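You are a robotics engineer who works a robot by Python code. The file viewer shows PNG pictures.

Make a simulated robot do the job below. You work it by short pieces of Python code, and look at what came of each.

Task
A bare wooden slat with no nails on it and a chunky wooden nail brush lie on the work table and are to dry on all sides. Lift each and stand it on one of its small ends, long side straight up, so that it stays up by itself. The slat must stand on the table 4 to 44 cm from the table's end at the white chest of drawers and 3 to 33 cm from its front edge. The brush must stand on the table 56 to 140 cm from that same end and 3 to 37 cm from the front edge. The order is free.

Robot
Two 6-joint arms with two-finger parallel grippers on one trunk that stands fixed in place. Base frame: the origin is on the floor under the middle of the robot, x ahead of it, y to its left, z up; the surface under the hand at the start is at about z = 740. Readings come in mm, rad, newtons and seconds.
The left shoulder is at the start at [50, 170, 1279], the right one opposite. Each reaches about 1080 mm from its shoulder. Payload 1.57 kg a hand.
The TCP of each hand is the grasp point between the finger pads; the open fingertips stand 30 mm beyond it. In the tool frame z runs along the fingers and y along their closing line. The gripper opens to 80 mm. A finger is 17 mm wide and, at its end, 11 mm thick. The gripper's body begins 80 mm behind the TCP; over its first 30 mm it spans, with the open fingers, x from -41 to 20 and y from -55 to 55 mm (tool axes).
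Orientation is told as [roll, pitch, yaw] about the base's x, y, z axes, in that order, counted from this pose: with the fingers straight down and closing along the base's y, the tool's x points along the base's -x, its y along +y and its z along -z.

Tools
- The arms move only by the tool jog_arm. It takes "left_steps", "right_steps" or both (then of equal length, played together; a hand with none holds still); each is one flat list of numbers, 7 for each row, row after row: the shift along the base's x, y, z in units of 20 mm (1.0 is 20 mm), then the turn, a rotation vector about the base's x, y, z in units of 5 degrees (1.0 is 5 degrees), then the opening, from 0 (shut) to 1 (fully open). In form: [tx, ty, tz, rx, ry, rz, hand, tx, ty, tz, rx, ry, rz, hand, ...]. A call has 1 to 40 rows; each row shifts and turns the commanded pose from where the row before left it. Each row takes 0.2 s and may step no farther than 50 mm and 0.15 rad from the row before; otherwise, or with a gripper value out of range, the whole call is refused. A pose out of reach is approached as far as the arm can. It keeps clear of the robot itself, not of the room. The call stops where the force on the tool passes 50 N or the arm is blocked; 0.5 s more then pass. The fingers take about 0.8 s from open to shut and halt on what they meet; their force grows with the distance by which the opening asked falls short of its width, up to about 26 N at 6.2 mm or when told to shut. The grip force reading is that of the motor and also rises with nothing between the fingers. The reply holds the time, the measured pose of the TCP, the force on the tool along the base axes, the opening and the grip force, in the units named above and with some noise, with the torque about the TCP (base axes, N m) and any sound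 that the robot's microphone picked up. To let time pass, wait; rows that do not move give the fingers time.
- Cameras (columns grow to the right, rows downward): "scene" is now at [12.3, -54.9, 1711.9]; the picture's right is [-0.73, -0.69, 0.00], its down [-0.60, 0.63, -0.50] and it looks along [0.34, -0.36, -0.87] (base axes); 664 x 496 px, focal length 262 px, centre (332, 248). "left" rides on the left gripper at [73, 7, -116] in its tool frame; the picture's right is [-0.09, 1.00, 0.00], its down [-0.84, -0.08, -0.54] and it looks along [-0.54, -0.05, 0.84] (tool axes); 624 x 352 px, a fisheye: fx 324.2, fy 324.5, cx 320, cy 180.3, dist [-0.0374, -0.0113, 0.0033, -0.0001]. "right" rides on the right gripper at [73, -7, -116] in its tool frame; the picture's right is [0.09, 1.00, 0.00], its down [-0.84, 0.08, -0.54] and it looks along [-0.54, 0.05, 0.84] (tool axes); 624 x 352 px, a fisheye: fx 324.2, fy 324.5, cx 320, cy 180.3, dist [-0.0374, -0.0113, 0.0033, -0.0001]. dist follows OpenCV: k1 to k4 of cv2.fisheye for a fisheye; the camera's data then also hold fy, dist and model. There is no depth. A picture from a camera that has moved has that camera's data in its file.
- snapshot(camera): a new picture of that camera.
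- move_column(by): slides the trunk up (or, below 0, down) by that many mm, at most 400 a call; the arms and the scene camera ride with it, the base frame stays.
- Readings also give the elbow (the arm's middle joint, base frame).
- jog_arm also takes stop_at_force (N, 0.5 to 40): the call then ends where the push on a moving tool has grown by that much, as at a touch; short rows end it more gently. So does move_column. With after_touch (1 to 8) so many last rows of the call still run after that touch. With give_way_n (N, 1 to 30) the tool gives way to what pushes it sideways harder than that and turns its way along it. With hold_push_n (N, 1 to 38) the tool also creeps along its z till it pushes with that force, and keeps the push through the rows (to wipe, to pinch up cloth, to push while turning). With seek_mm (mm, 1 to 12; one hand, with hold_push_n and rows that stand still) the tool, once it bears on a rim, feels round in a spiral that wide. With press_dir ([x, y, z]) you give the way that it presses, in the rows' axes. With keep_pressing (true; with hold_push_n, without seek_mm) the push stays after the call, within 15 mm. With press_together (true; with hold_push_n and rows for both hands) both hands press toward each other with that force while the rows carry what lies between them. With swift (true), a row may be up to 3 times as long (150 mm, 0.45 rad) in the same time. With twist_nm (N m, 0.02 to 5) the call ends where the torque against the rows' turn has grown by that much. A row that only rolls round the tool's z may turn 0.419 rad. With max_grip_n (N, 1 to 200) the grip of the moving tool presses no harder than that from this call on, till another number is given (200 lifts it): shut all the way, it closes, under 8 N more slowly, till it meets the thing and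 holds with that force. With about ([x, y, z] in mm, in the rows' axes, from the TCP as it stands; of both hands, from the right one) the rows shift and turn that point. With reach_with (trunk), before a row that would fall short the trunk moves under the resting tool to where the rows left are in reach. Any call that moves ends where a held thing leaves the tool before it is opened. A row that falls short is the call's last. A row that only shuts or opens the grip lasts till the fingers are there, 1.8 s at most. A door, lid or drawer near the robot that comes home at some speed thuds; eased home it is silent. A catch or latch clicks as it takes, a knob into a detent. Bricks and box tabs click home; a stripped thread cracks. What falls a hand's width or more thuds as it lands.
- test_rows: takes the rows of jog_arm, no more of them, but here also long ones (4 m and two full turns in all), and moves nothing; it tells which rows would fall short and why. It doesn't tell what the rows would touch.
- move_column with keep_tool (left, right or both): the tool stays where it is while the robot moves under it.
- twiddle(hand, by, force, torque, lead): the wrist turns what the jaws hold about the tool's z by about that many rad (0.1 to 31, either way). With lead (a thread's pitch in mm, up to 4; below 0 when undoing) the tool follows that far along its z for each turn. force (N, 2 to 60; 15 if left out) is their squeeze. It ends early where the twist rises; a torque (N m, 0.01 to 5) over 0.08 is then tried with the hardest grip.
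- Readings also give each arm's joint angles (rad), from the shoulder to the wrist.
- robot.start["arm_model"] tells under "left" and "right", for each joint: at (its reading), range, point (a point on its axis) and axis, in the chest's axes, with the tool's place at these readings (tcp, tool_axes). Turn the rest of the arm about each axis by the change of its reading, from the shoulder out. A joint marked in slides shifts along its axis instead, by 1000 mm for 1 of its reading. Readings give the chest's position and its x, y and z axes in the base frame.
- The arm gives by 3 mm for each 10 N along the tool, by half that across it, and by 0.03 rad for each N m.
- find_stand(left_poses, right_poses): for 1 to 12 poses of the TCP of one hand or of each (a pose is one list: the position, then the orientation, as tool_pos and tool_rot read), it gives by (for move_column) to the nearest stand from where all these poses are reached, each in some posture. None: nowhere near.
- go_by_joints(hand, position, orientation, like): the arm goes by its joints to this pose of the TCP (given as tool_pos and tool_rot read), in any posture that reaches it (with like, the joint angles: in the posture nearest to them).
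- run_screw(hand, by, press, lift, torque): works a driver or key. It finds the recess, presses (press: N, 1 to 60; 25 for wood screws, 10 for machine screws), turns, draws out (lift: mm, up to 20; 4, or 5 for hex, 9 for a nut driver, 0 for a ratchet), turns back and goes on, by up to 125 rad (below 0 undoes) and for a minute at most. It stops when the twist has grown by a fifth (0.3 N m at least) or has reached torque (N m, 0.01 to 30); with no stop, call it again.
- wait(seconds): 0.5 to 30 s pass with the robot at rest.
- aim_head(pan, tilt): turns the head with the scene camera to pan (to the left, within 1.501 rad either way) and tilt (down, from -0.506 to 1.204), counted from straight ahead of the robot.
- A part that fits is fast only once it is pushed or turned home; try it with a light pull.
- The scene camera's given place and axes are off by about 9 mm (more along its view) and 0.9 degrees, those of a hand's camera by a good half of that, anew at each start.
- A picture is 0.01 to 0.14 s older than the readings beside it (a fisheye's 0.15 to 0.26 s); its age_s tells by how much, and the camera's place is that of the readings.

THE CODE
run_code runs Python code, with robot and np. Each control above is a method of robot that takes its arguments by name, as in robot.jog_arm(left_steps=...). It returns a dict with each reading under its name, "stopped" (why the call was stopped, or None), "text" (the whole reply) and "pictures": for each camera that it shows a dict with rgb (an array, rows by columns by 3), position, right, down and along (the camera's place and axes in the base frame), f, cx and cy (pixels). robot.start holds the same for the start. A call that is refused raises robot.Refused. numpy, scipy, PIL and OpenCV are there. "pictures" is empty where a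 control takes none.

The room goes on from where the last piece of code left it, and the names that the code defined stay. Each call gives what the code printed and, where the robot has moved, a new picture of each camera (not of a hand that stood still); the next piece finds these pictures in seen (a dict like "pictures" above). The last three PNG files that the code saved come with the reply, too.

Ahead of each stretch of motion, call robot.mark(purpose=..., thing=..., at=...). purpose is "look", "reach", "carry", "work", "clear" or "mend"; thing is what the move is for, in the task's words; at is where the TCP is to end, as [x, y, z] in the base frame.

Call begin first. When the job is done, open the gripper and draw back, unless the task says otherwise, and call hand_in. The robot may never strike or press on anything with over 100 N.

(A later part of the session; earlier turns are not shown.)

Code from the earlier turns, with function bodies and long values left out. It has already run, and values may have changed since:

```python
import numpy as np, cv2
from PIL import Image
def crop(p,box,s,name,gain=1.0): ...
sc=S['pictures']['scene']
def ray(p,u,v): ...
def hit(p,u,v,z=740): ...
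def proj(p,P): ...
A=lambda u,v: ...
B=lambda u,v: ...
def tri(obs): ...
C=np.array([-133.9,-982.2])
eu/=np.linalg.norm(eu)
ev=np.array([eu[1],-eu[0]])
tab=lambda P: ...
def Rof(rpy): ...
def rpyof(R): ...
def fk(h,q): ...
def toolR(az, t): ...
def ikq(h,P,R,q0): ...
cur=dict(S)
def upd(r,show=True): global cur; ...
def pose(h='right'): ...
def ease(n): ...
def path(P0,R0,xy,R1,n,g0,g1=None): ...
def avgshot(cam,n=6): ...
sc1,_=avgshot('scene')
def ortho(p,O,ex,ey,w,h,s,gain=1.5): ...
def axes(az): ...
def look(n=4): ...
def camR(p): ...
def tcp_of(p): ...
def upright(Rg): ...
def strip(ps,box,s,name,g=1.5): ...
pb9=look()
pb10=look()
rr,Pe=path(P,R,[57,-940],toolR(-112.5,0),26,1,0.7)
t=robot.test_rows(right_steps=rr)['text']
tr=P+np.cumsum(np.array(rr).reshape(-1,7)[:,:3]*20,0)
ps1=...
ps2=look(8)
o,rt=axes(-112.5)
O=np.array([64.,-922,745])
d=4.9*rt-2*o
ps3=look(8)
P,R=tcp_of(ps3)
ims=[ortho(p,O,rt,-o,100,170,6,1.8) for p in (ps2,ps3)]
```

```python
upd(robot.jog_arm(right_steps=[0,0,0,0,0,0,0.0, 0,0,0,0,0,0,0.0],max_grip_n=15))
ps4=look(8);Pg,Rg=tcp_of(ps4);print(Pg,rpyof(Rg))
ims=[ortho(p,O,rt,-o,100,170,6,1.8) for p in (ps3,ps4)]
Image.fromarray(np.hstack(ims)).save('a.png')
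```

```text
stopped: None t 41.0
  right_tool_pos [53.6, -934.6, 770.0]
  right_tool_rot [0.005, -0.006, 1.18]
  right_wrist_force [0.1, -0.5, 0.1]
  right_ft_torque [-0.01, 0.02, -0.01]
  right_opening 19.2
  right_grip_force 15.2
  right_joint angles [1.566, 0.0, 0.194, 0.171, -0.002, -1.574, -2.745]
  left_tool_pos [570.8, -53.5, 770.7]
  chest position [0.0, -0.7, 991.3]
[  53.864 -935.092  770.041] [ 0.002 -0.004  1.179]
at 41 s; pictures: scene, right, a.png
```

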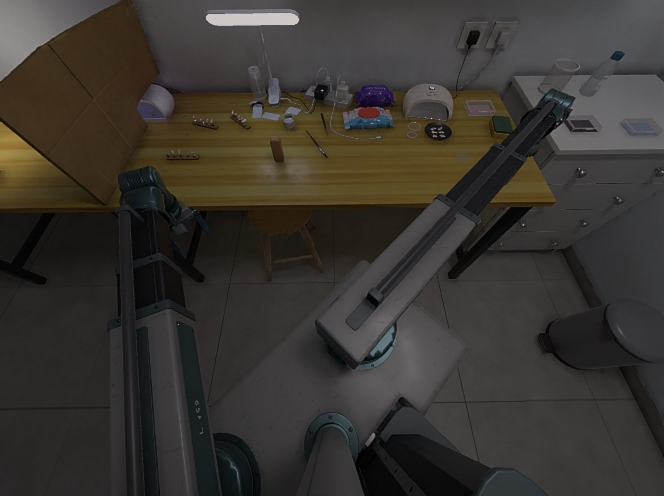

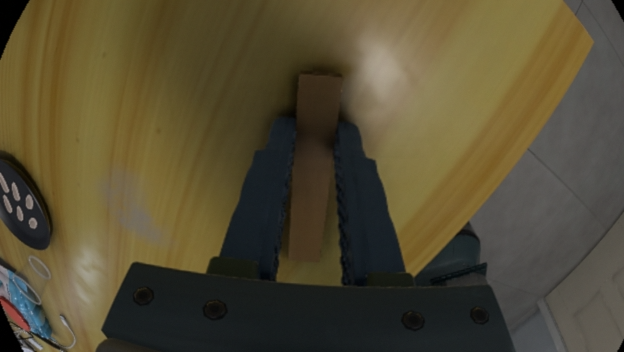

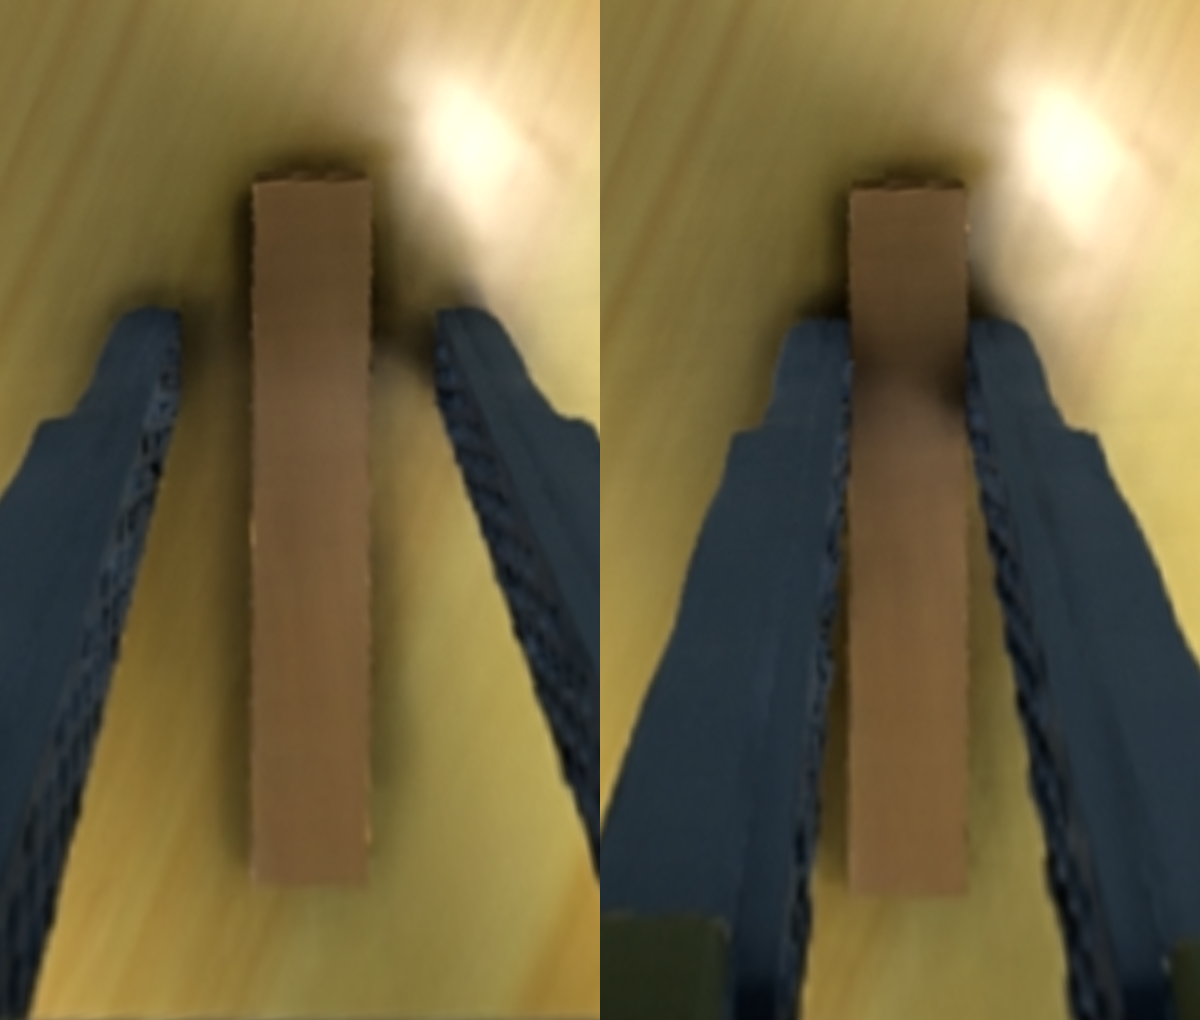

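```python
Rg=Rof([0.003,-0.0035,1.1797])
a_s,Rp=upright(Rg);a_st=Rg.T@a_s
Ct=np.mean([hit(ps1,523,23.5),hit(ps2,578.5,41.5),hit(ps4,593,43)],0);print('corner',Ct)
tab2=lambda P:np.array([(np.array(P)[:2]-Ct[:2])@eu,(np.array(P)[:2]-Ct[:2])@ev])
spot=Ct[:2]+220*eu+130*ev;xy=spot-27*o[:2];print(spot,xy)
rr,Pe=path(Pg,Rg,xy,Rp,20,0)
t=robot.test_rows(right_steps=rr)['text'];print(t,Pe)
robot.mark(purpose='carry',thing='wooden slat',at=[float(xy[0]),float(xy[1]),830])
upd(robot.move_column(by=45))
ps5=look(8);P,R=tcp_of(ps5)
chg=np.abs(ps5['rgb'][80:255,303:320].mean((0,1))/ps5['rgb'][80:255,303:320].mean()-ps4['rgb'][80:255,303:320].mean((0,1))/ps4['rgb'][80:255,303:320].mean()).max();print(chg)
if 'every row' in t and cur['right_opening']>17 and cur['stopped'] is None:
    rr,Pe=path(P,Rg,xy,Rp,20,0)
    upd(robot.jog_arm(right_steps=rr))
ps6=look(8);P,R=tcp_of(ps6);print(P,'axis',R@a_st,pose()[1]@a_st)
strip((ps4,ps5,ps6),(270,55,365,280),5,'a.png',1.8)
```

```text
corner [-128.186 -959.974  740.   ]
[ 119.832 -898.437] [ 130.165 -873.493]
every row is in reach [ 130.165 -873.493  989.269]
stopped: None t 42.1
  right_tool_pos [53.5, -935.3, 814.9]
  right_tool_rot [0.005, -0.006, 1.18]
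  right_wrist_force [0.8, -0.2, -0.9]
  right_ft_torque [-0.02, 0.0, 0.0]
  right_opening 19.2
  right_grip_force 15.4
  right_joint angles [1.567, 0.0, 0.194, 0.173, -0.002, -1.576, -2.745]
  left_tool_pos [571.0, -53.3, 816.1]
  chest position [0.5, -2.2, 1036.3]
0.0012364388
stopped: None t 47.2
  right_tool_pos [131.5, -874.1, 1035.8]
  right_tool_rot [1.721, 1.567, 2.898]
  right_wrist_force [0.5, -0.1, -0.6]
  right_ft_torque [0.01, 0.0, 0.0]
  right_opening 19.2
  right_grip_force 15.2
  right_joint angles [1.253, 0.0, 0.073, 0.052, -1.573, -0.71, -1.573]
  left_tool_pos [571.2, -53.3, 816.0]
  chest position [0.7, -1.8, 1036.3]
[ 130.306 -874.606 1037.703] axis [0.004 0.002 1.   ] [0.005 0.002 1.   ]
at 47 s; pictures: scene, right, left, a.png
```

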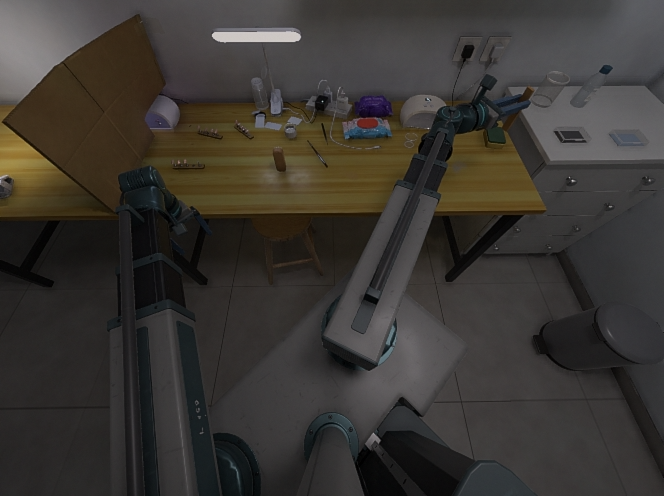

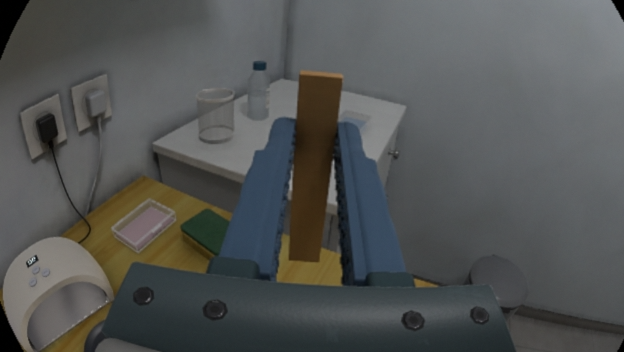

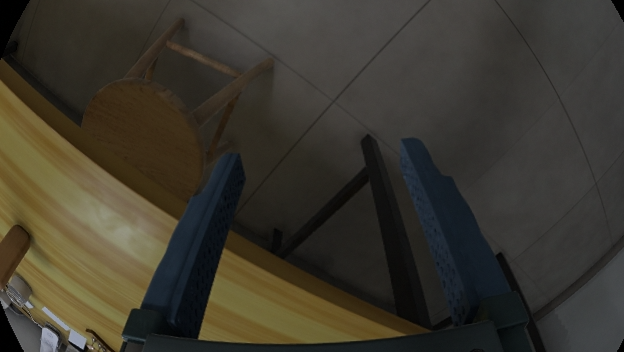

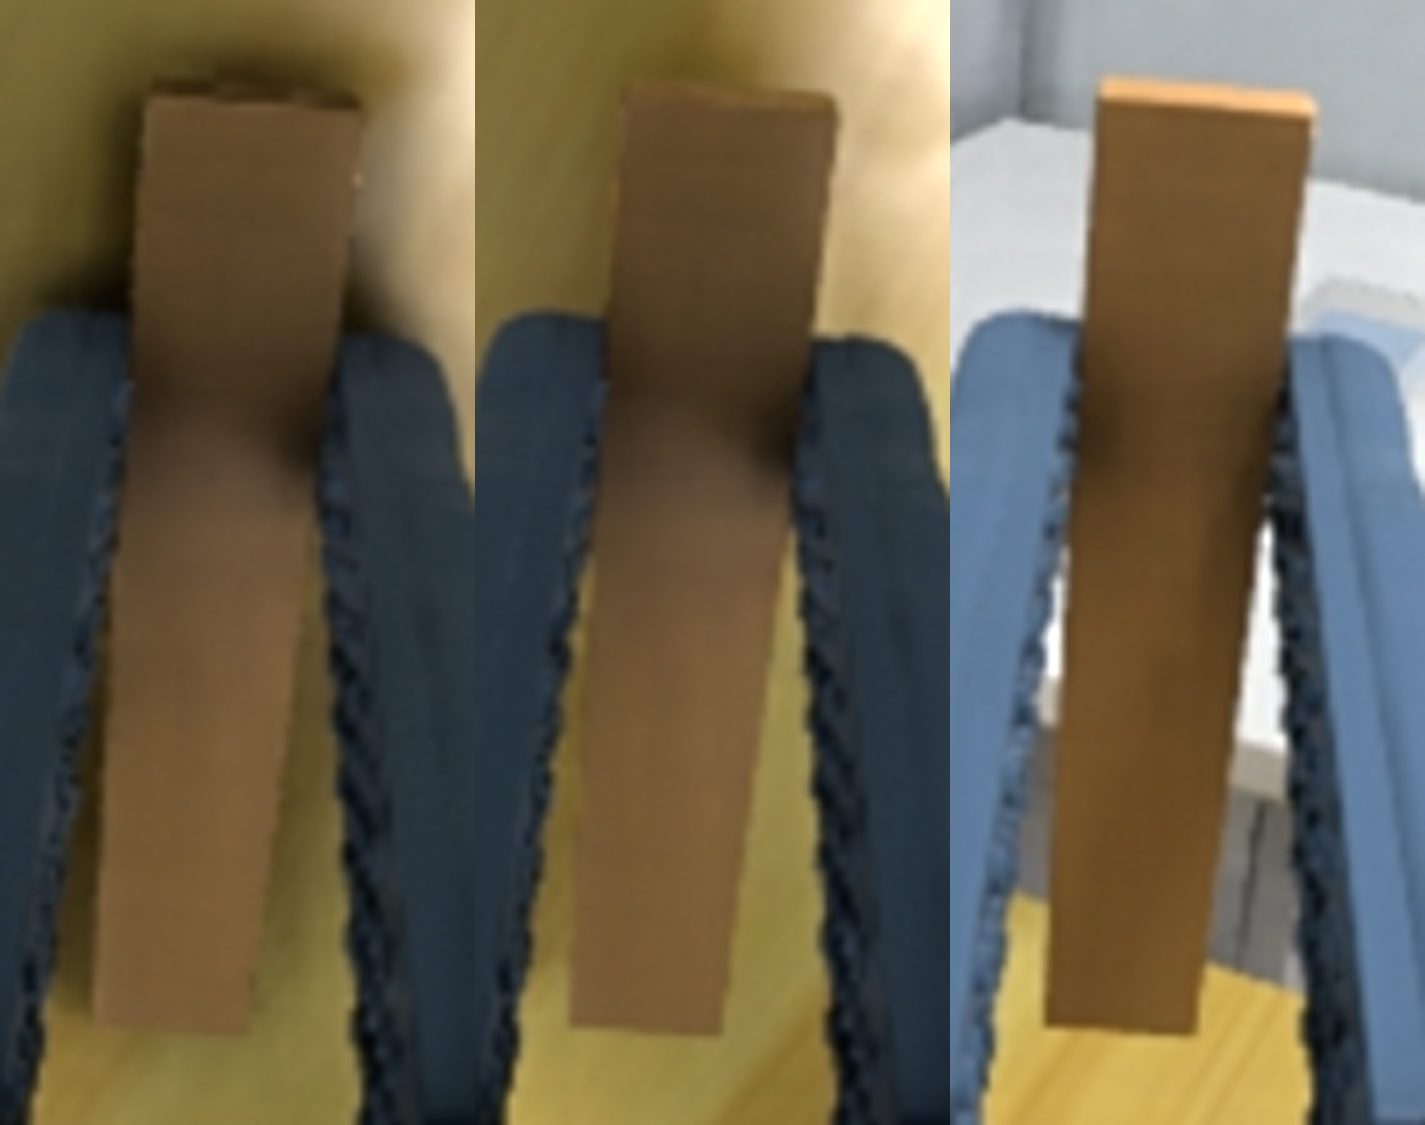

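```python
upd(robot.move_column(by=float(834-1036.7)))
ps7=look(8);P,R=tcp_of(ps7);print(P,'axis',R@a_st,pose()[1]@a_st)
strip((ps6,ps7),(250,55,385,300),5,'a.png',1.8)
ims=[ortho(p,np.r_[Ct[:2]+200*eu+230*ev,740],np.r_[-eu,0],np.r_[-ev,0],500,560,1.2) for p in (ps1,ps7)]
Image.fromarray(np.hstack(ims)).save('b.png')
```

```text
stopped: None t 49.9
  right_tool_pos [132.1, -873.0, 832.8]
  right_tool_rot [1.407, 1.568, 2.585]
  right_wrist_force [-0.1, 0.6, 0.0]
  right_ft_torque [0.03, -0.03, -0.04]
  right_opening 19.2
  right_grip_force 15.4
  right_joint angles [1.253, 0.0, 0.073, 0.054, -1.571, -0.71, -1.573]
  left_tool_pos [571.0, -52.1, 611.8]
  chest position [-0.3, -1.3, 832.3]
[ 131.242 -874.958  833.082] axis [0.005 0.003 1.   ] [0.004 0.002 1.   ]
at 50 s; pictures: scene, right, left, a.png, b.png
```

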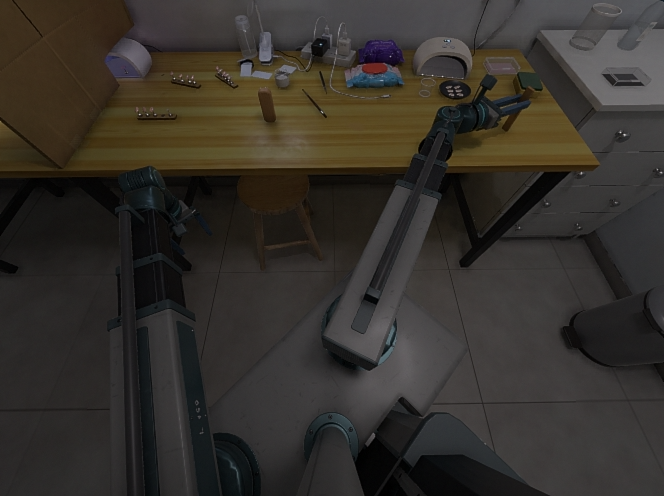

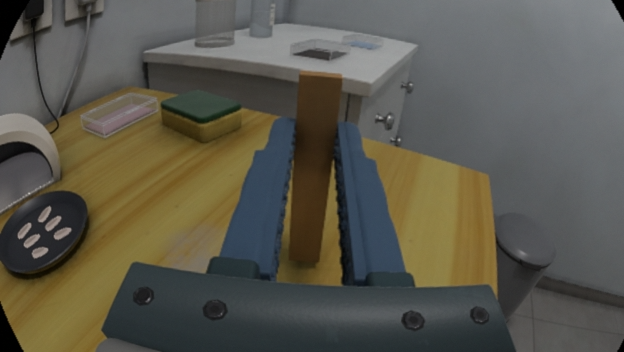

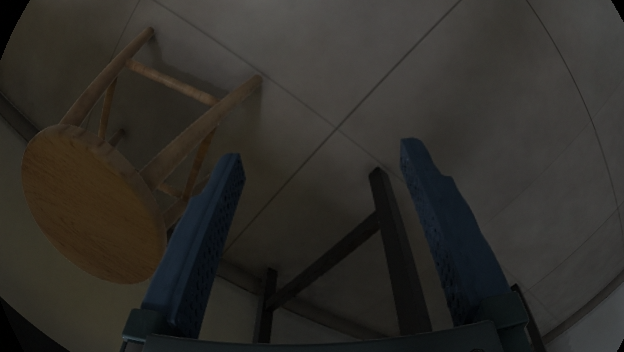

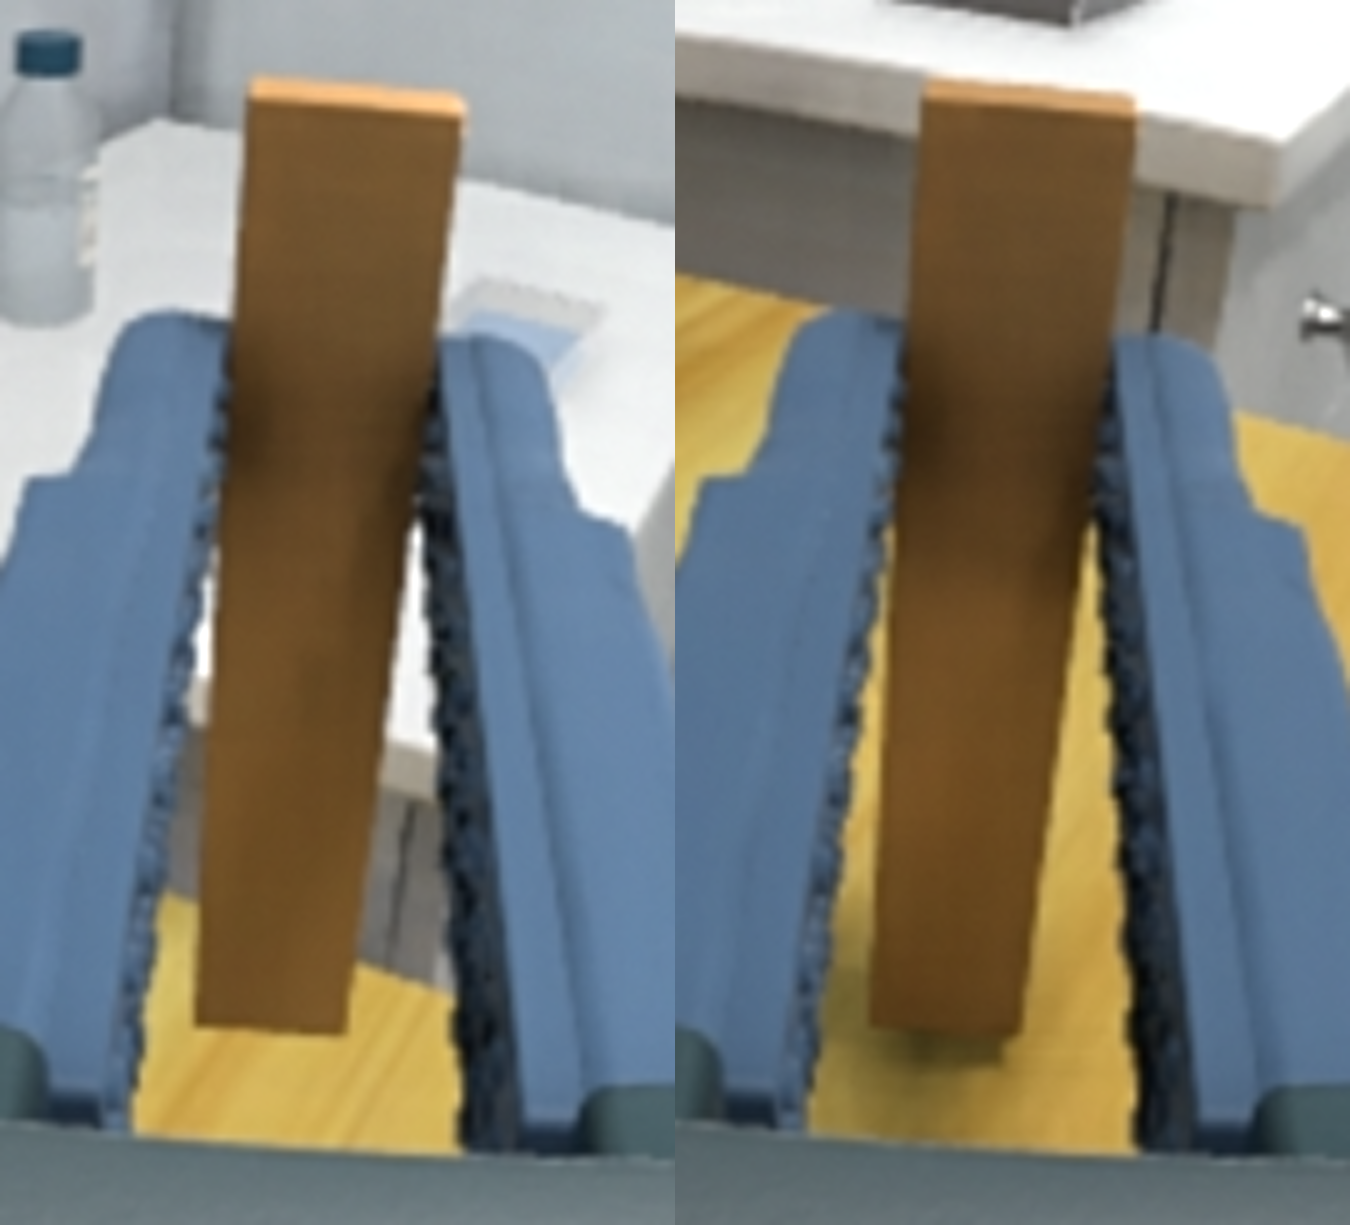

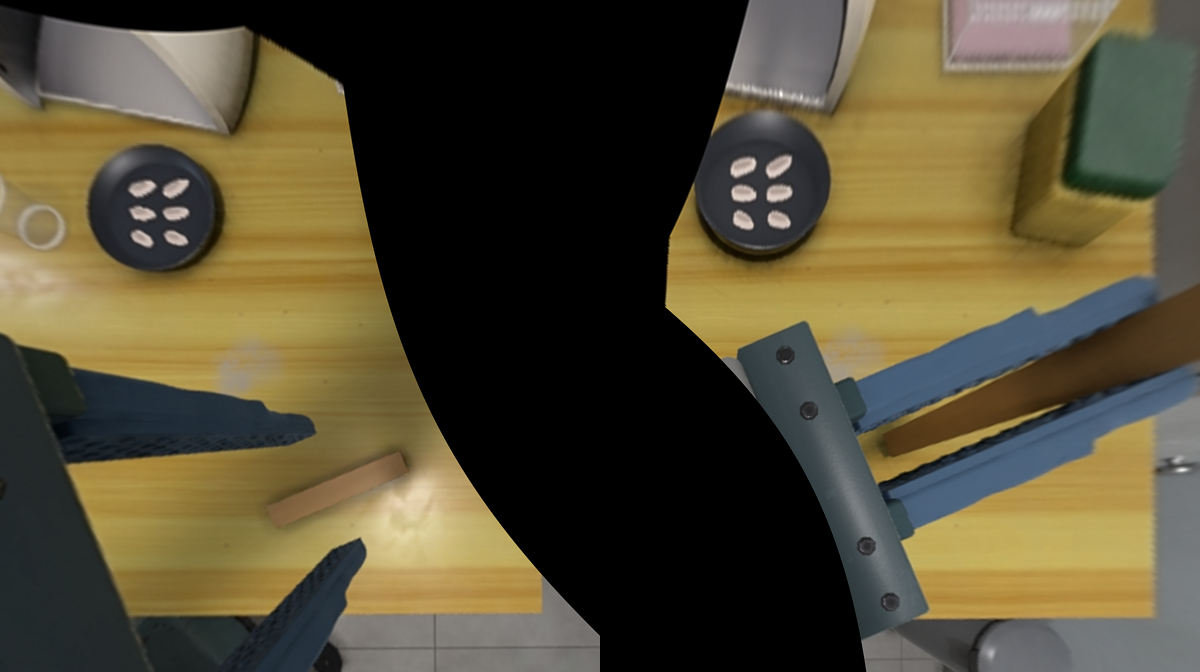

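```python
upd(robot.move_column(by=-11,stop_at_force=1.5))
ps8=look(8);P,R=tcp_of(ps8);print(P,'axis',R@a_st,pose()[1]@a_st)
strip((ps7,ps8),(250,55,385,300),5,'a.png',1.8)
```

```text
stopped: the force on the tool changed by as much as was asked; the commanded pose is now the measured one t 51.1
  right_tool_pos [129.5, -874.5, 826.3]
  right_tool_rot [1.286, 1.567, 2.464]
  right_wrist_force [0.4, -0.5, -0.3]
  right_ft_torque [0.03, -0.01, -0.02]
  right_opening 19.2
  right_grip_force 14.8
  right_joint angles [1.253, 0.0, 0.073, 0.054, -1.571, -0.709, -1.574]
  left_tool_pos [570.4, -53.5, 609.0]
  chest position [0.5, 0.1, 826.9]
[ 130.22  -874.895  828.394] axis [0.003 0.001 1.   ] [0.004 0.001 1.   ]
at 51 s; pictures: scene, right, left, a.png
```

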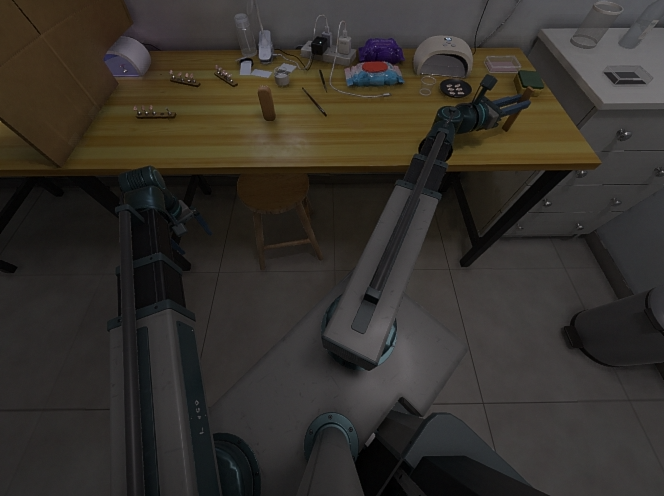

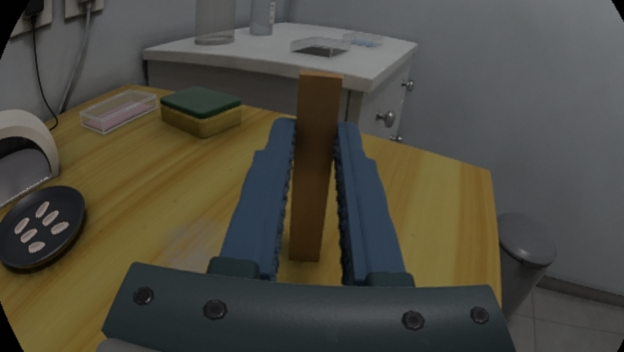

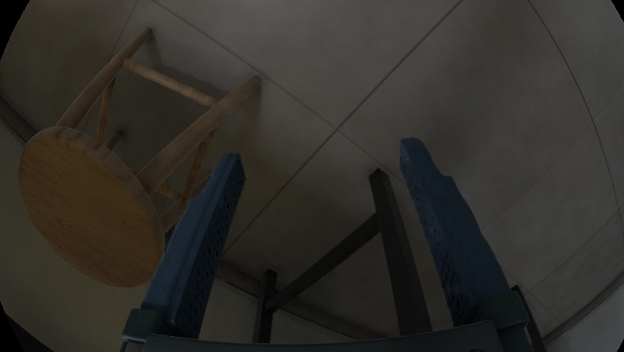

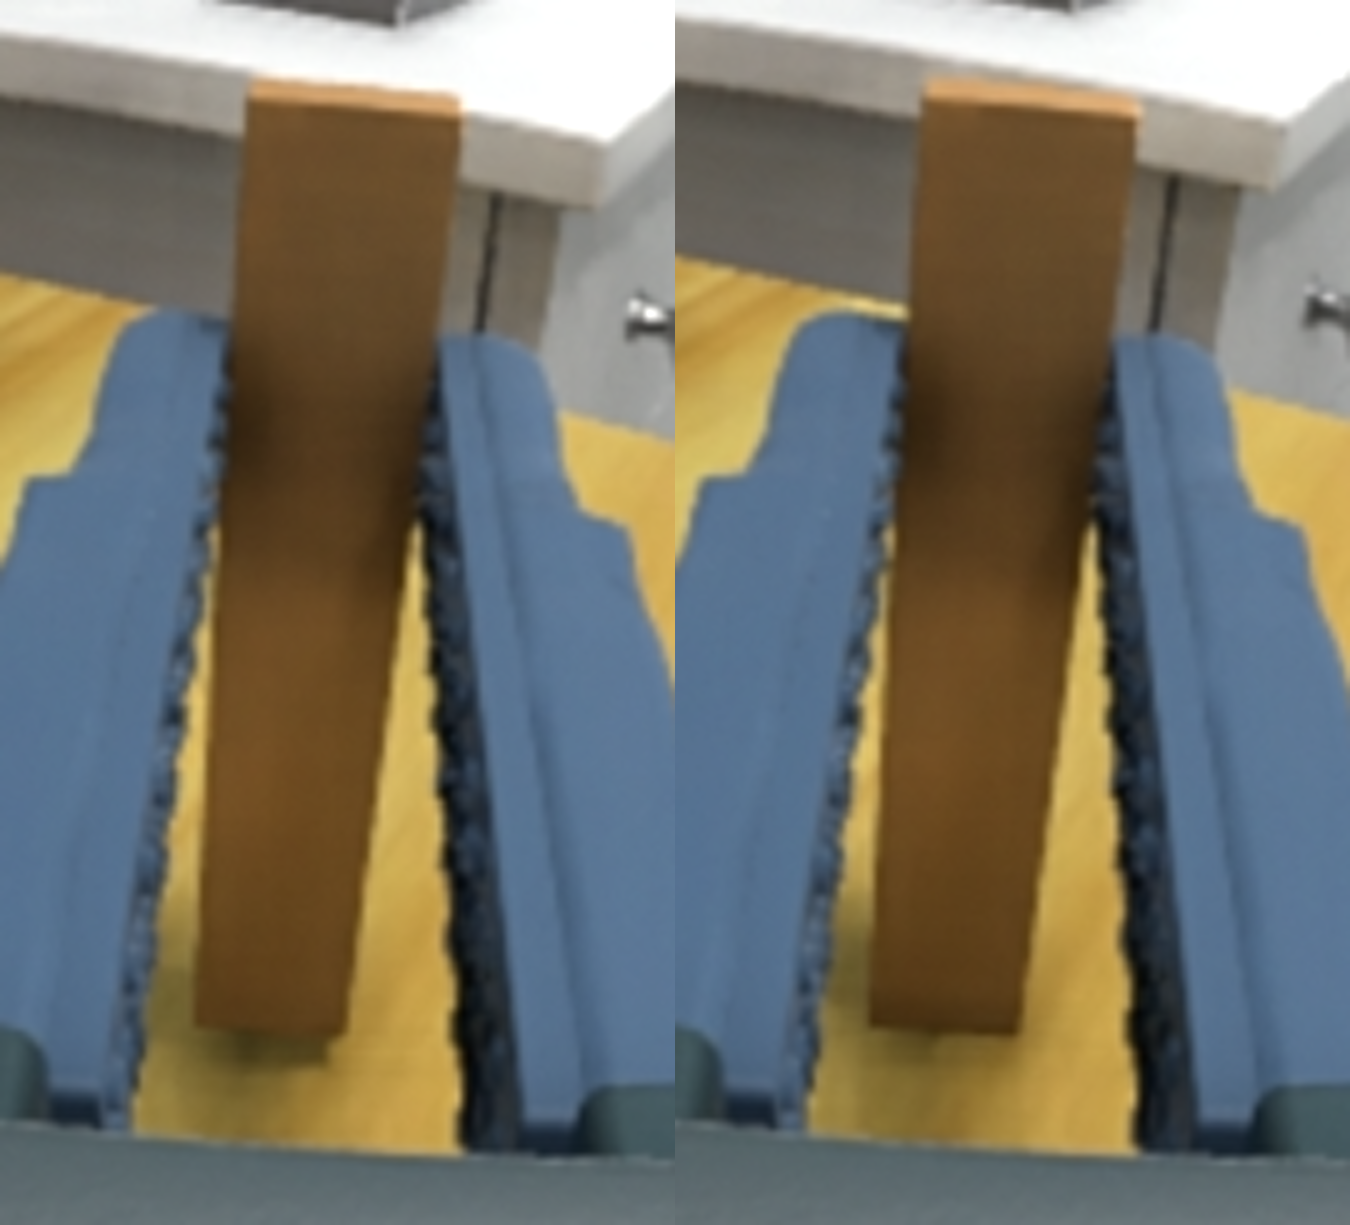

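```python
back=P-90*o
robot.mark(purpose='clear',thing='wooden slat',at=[float(back[0]),float(back[1]),980])
rows=[]
for g in (0.24,0.28,0.32,0.4,0.55,0.75,1.0,1.0): rows+=[0,0,0,0,0,0,g]
r=upd(robot.jog_arm(right_steps=rows))
ps9=look(6);P,R=tcp_of(ps9)
strip((ps8,ps9),(250,55,385,300),5,'a.png',1.8)
```

```text
stopped: None t 53.7
  right_tool_pos [129.4, -875.0, 826.4]
  right_tool_rot [1.506, 1.566, 2.684]
  right_wrist_force [-0.3, 0.2, 0.3]
  right_ft_torque [0.0, 0.01, 0.0]
  right_opening 80.0
  right_grip_force 0.0
  right_joint angles [1.255, 0.0, 0.073, 0.054, -1.571, -0.709, -1.573]
  left_tool_pos [570.4, -53.5, 609.0]
  chest position [0.5, 0.1, 826.9]
at 54 s; pictures: scene, right, a.png
```

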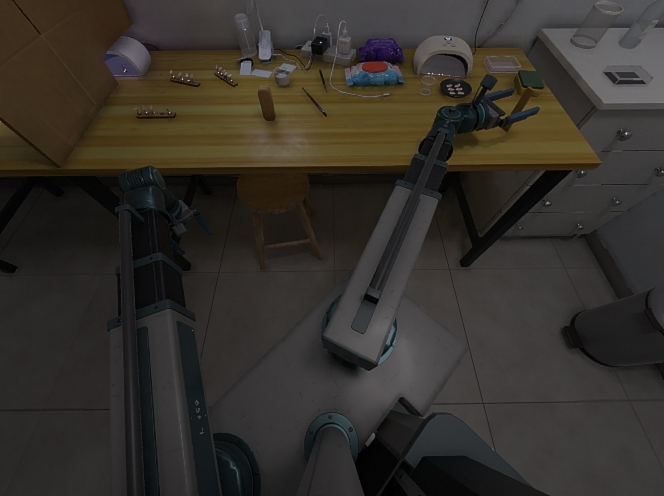

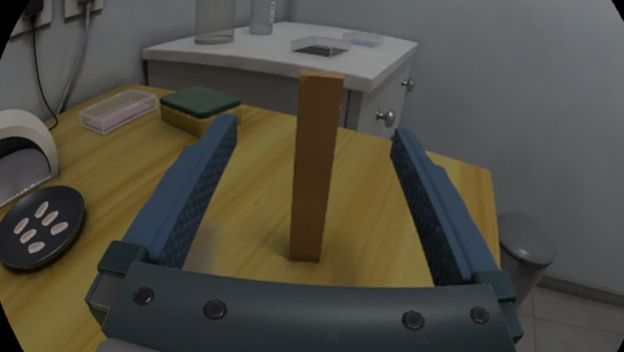

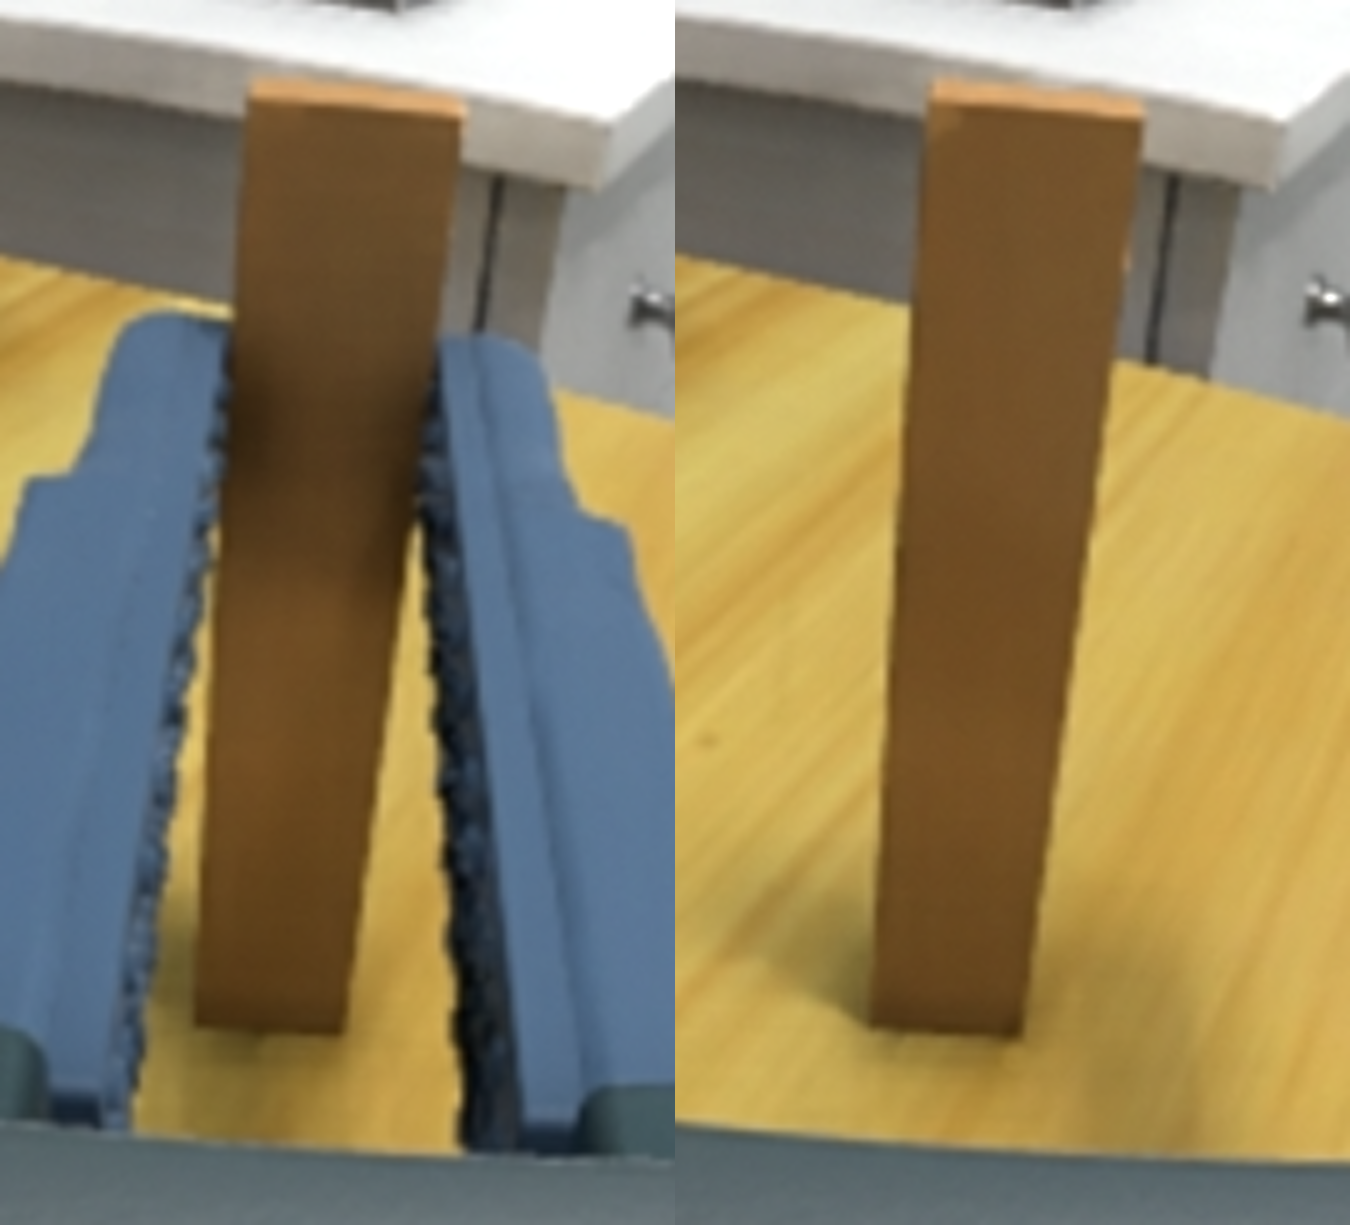

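```python
robot.mark(purpose='clear',thing='wooden slat',at=[130,-875,1056])
r=upd(robot.move_column(by=230));print([l for l in r['text'].split('\n') if 'sound' in l or 'hear' in l])
scf,_=avgshot('scene',6)
c9=hit(ps9,492,170);s9=hit(ps9,304.5,261);print('slat from end, front edge',(s9-c9)[:2]@eu,(s9-c9)[:2]@ev)
print('brush',tab2(hit(pb9,310,215)))
crop(scf,(120,70,560,240),3,'a.png',1.7)
Oc=np.r_[C+750*eu+300*ev,740]
Image.fromarray(np.vstack([ortho(p,Oc,np.r_[-eu,0],np.r_[-ev,0],1600,700,0.8,1.7) for p in (sc,sc1,scf)])).save('b.png')
```

```text
stopped: None t 56.7
  right_tool_pos [130.7, -875.5, 1056.0]
  right_tool_rot [1.225, 1.567, 2.4]
  right_wrist_force [0.4, -0.2, 0.6]
  right_ft_torque [0.01, 0.0, 0.01]
  right_opening 80.0
  right_grip_force 0.0
  right_joint angles [1.253, 0.0, 0.073, 0.054, -1.569, -0.709, -1.574]
  left_tool_pos [571.4, -53.4, 837.1]
  chest position [0.3, -1.4, 1058.5]
[]
slat from end, front edge 231.91792898330488 144.45487363441188
brush [919.981 182.974]
at 57 s; pictures: scene, right, left, a.png, b.png
```

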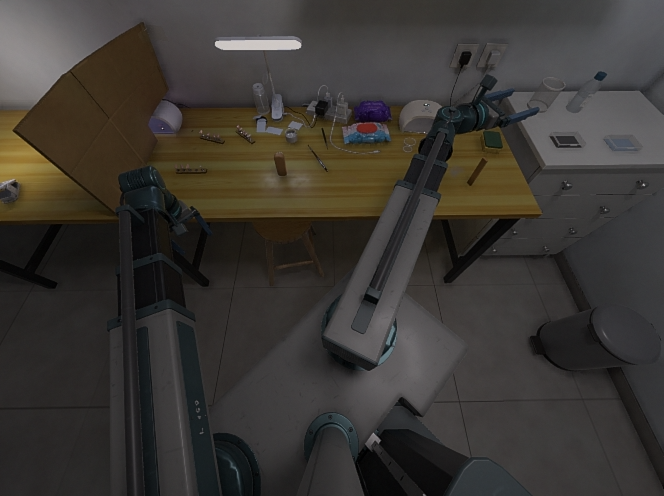

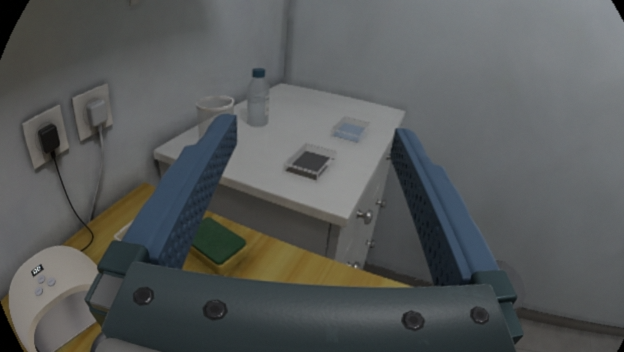

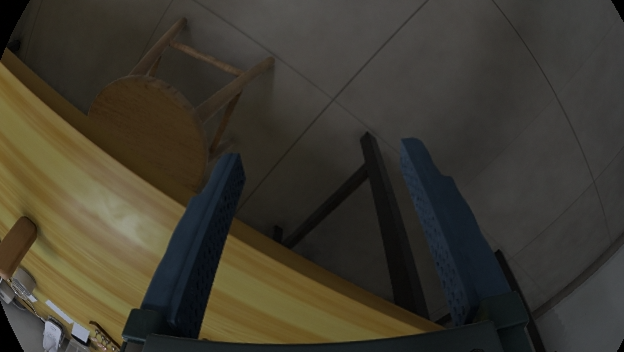

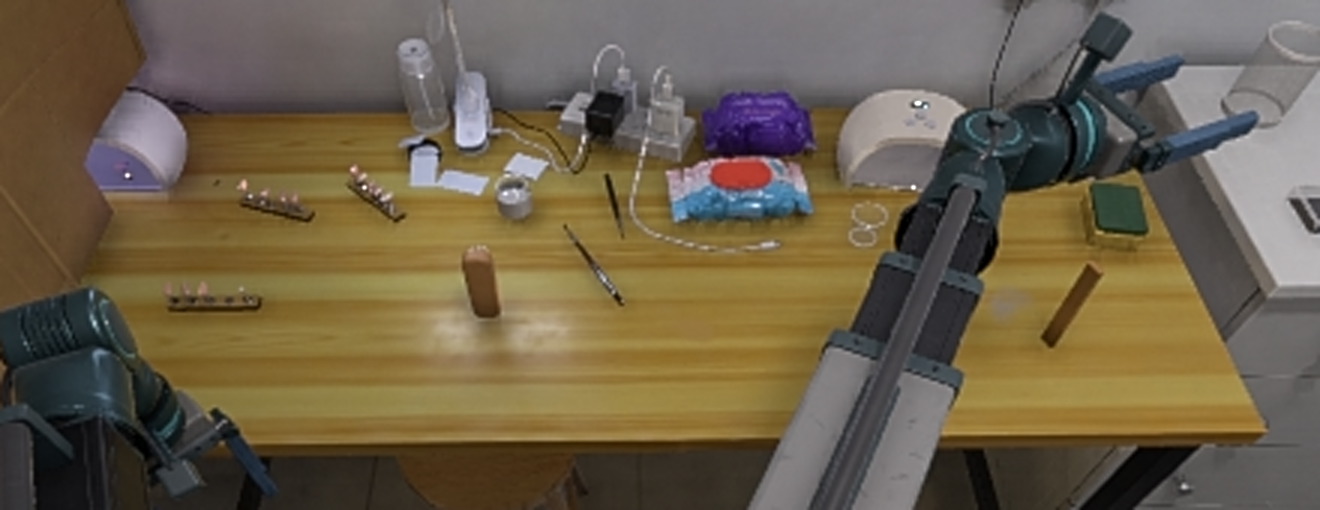

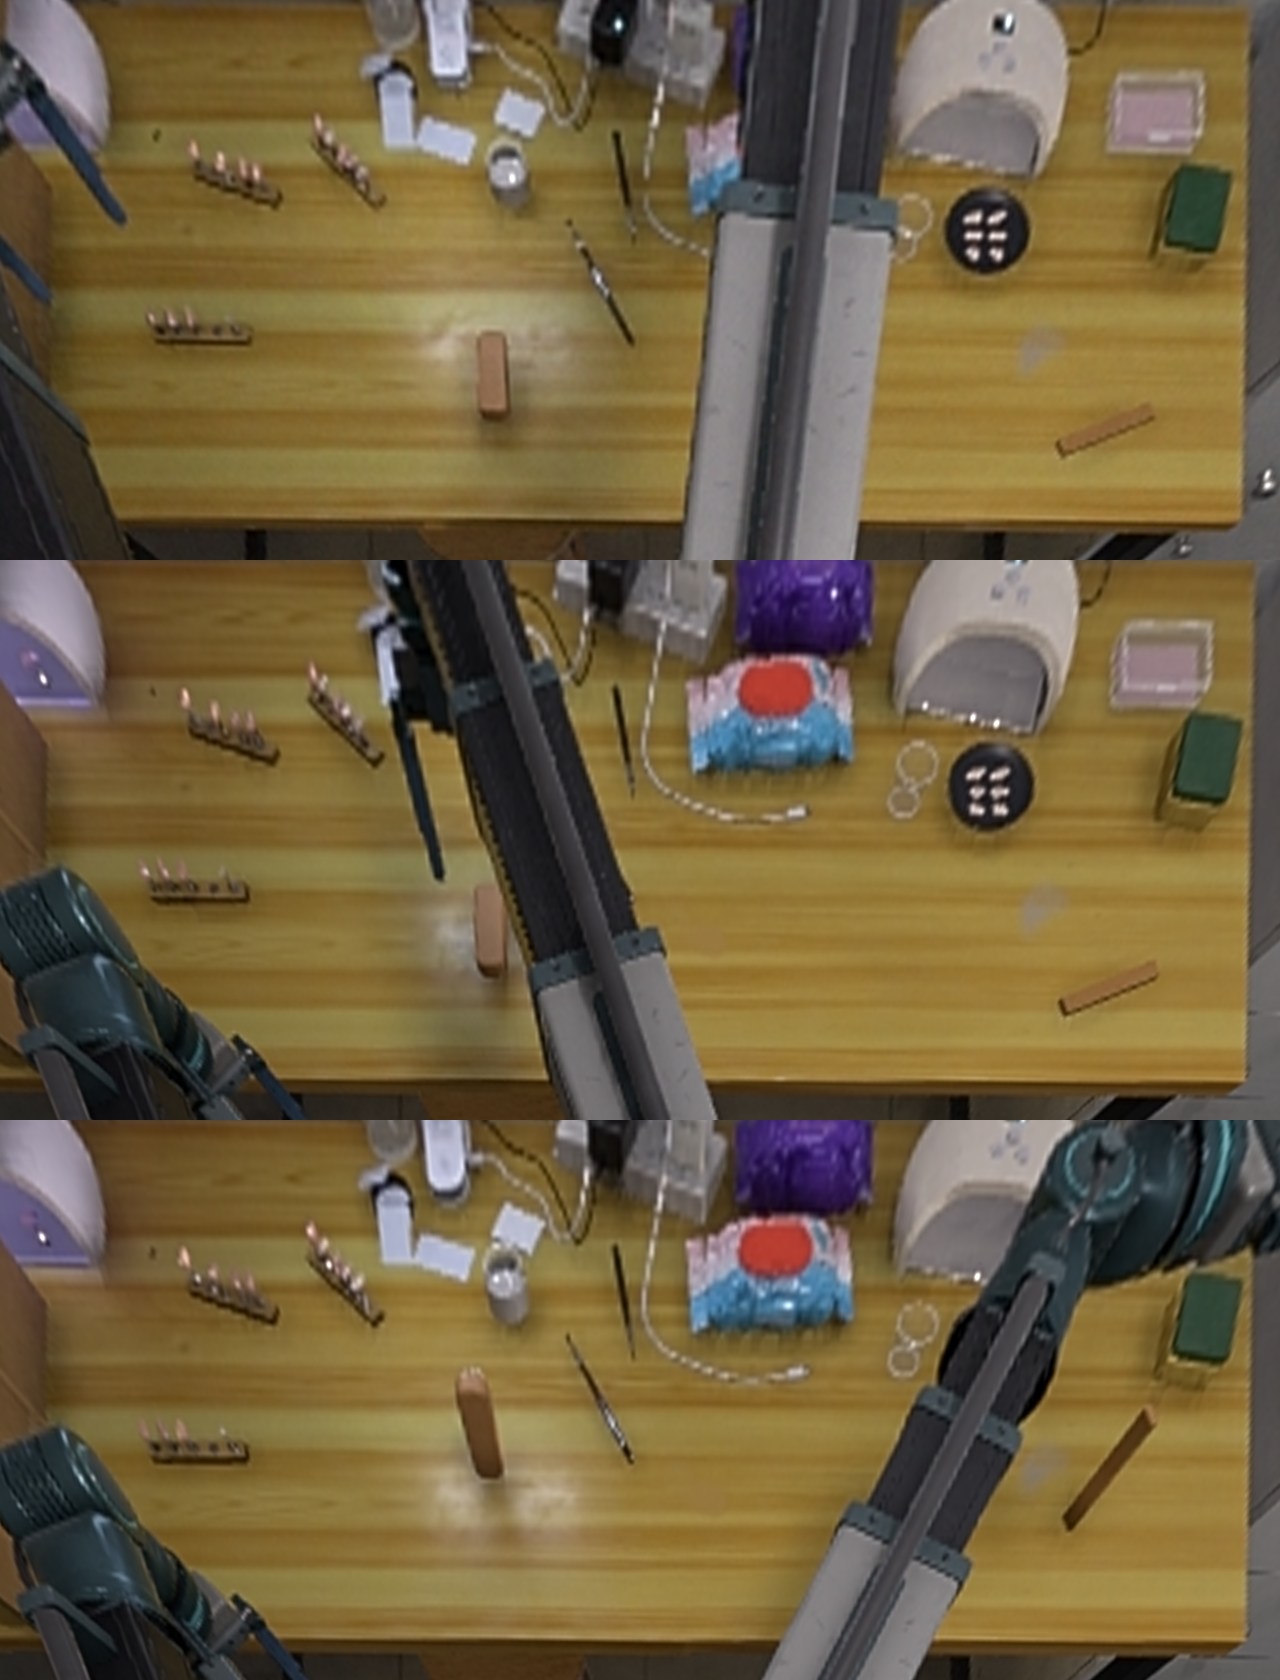

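Request:
hand_in()

```text
Handed in.
```

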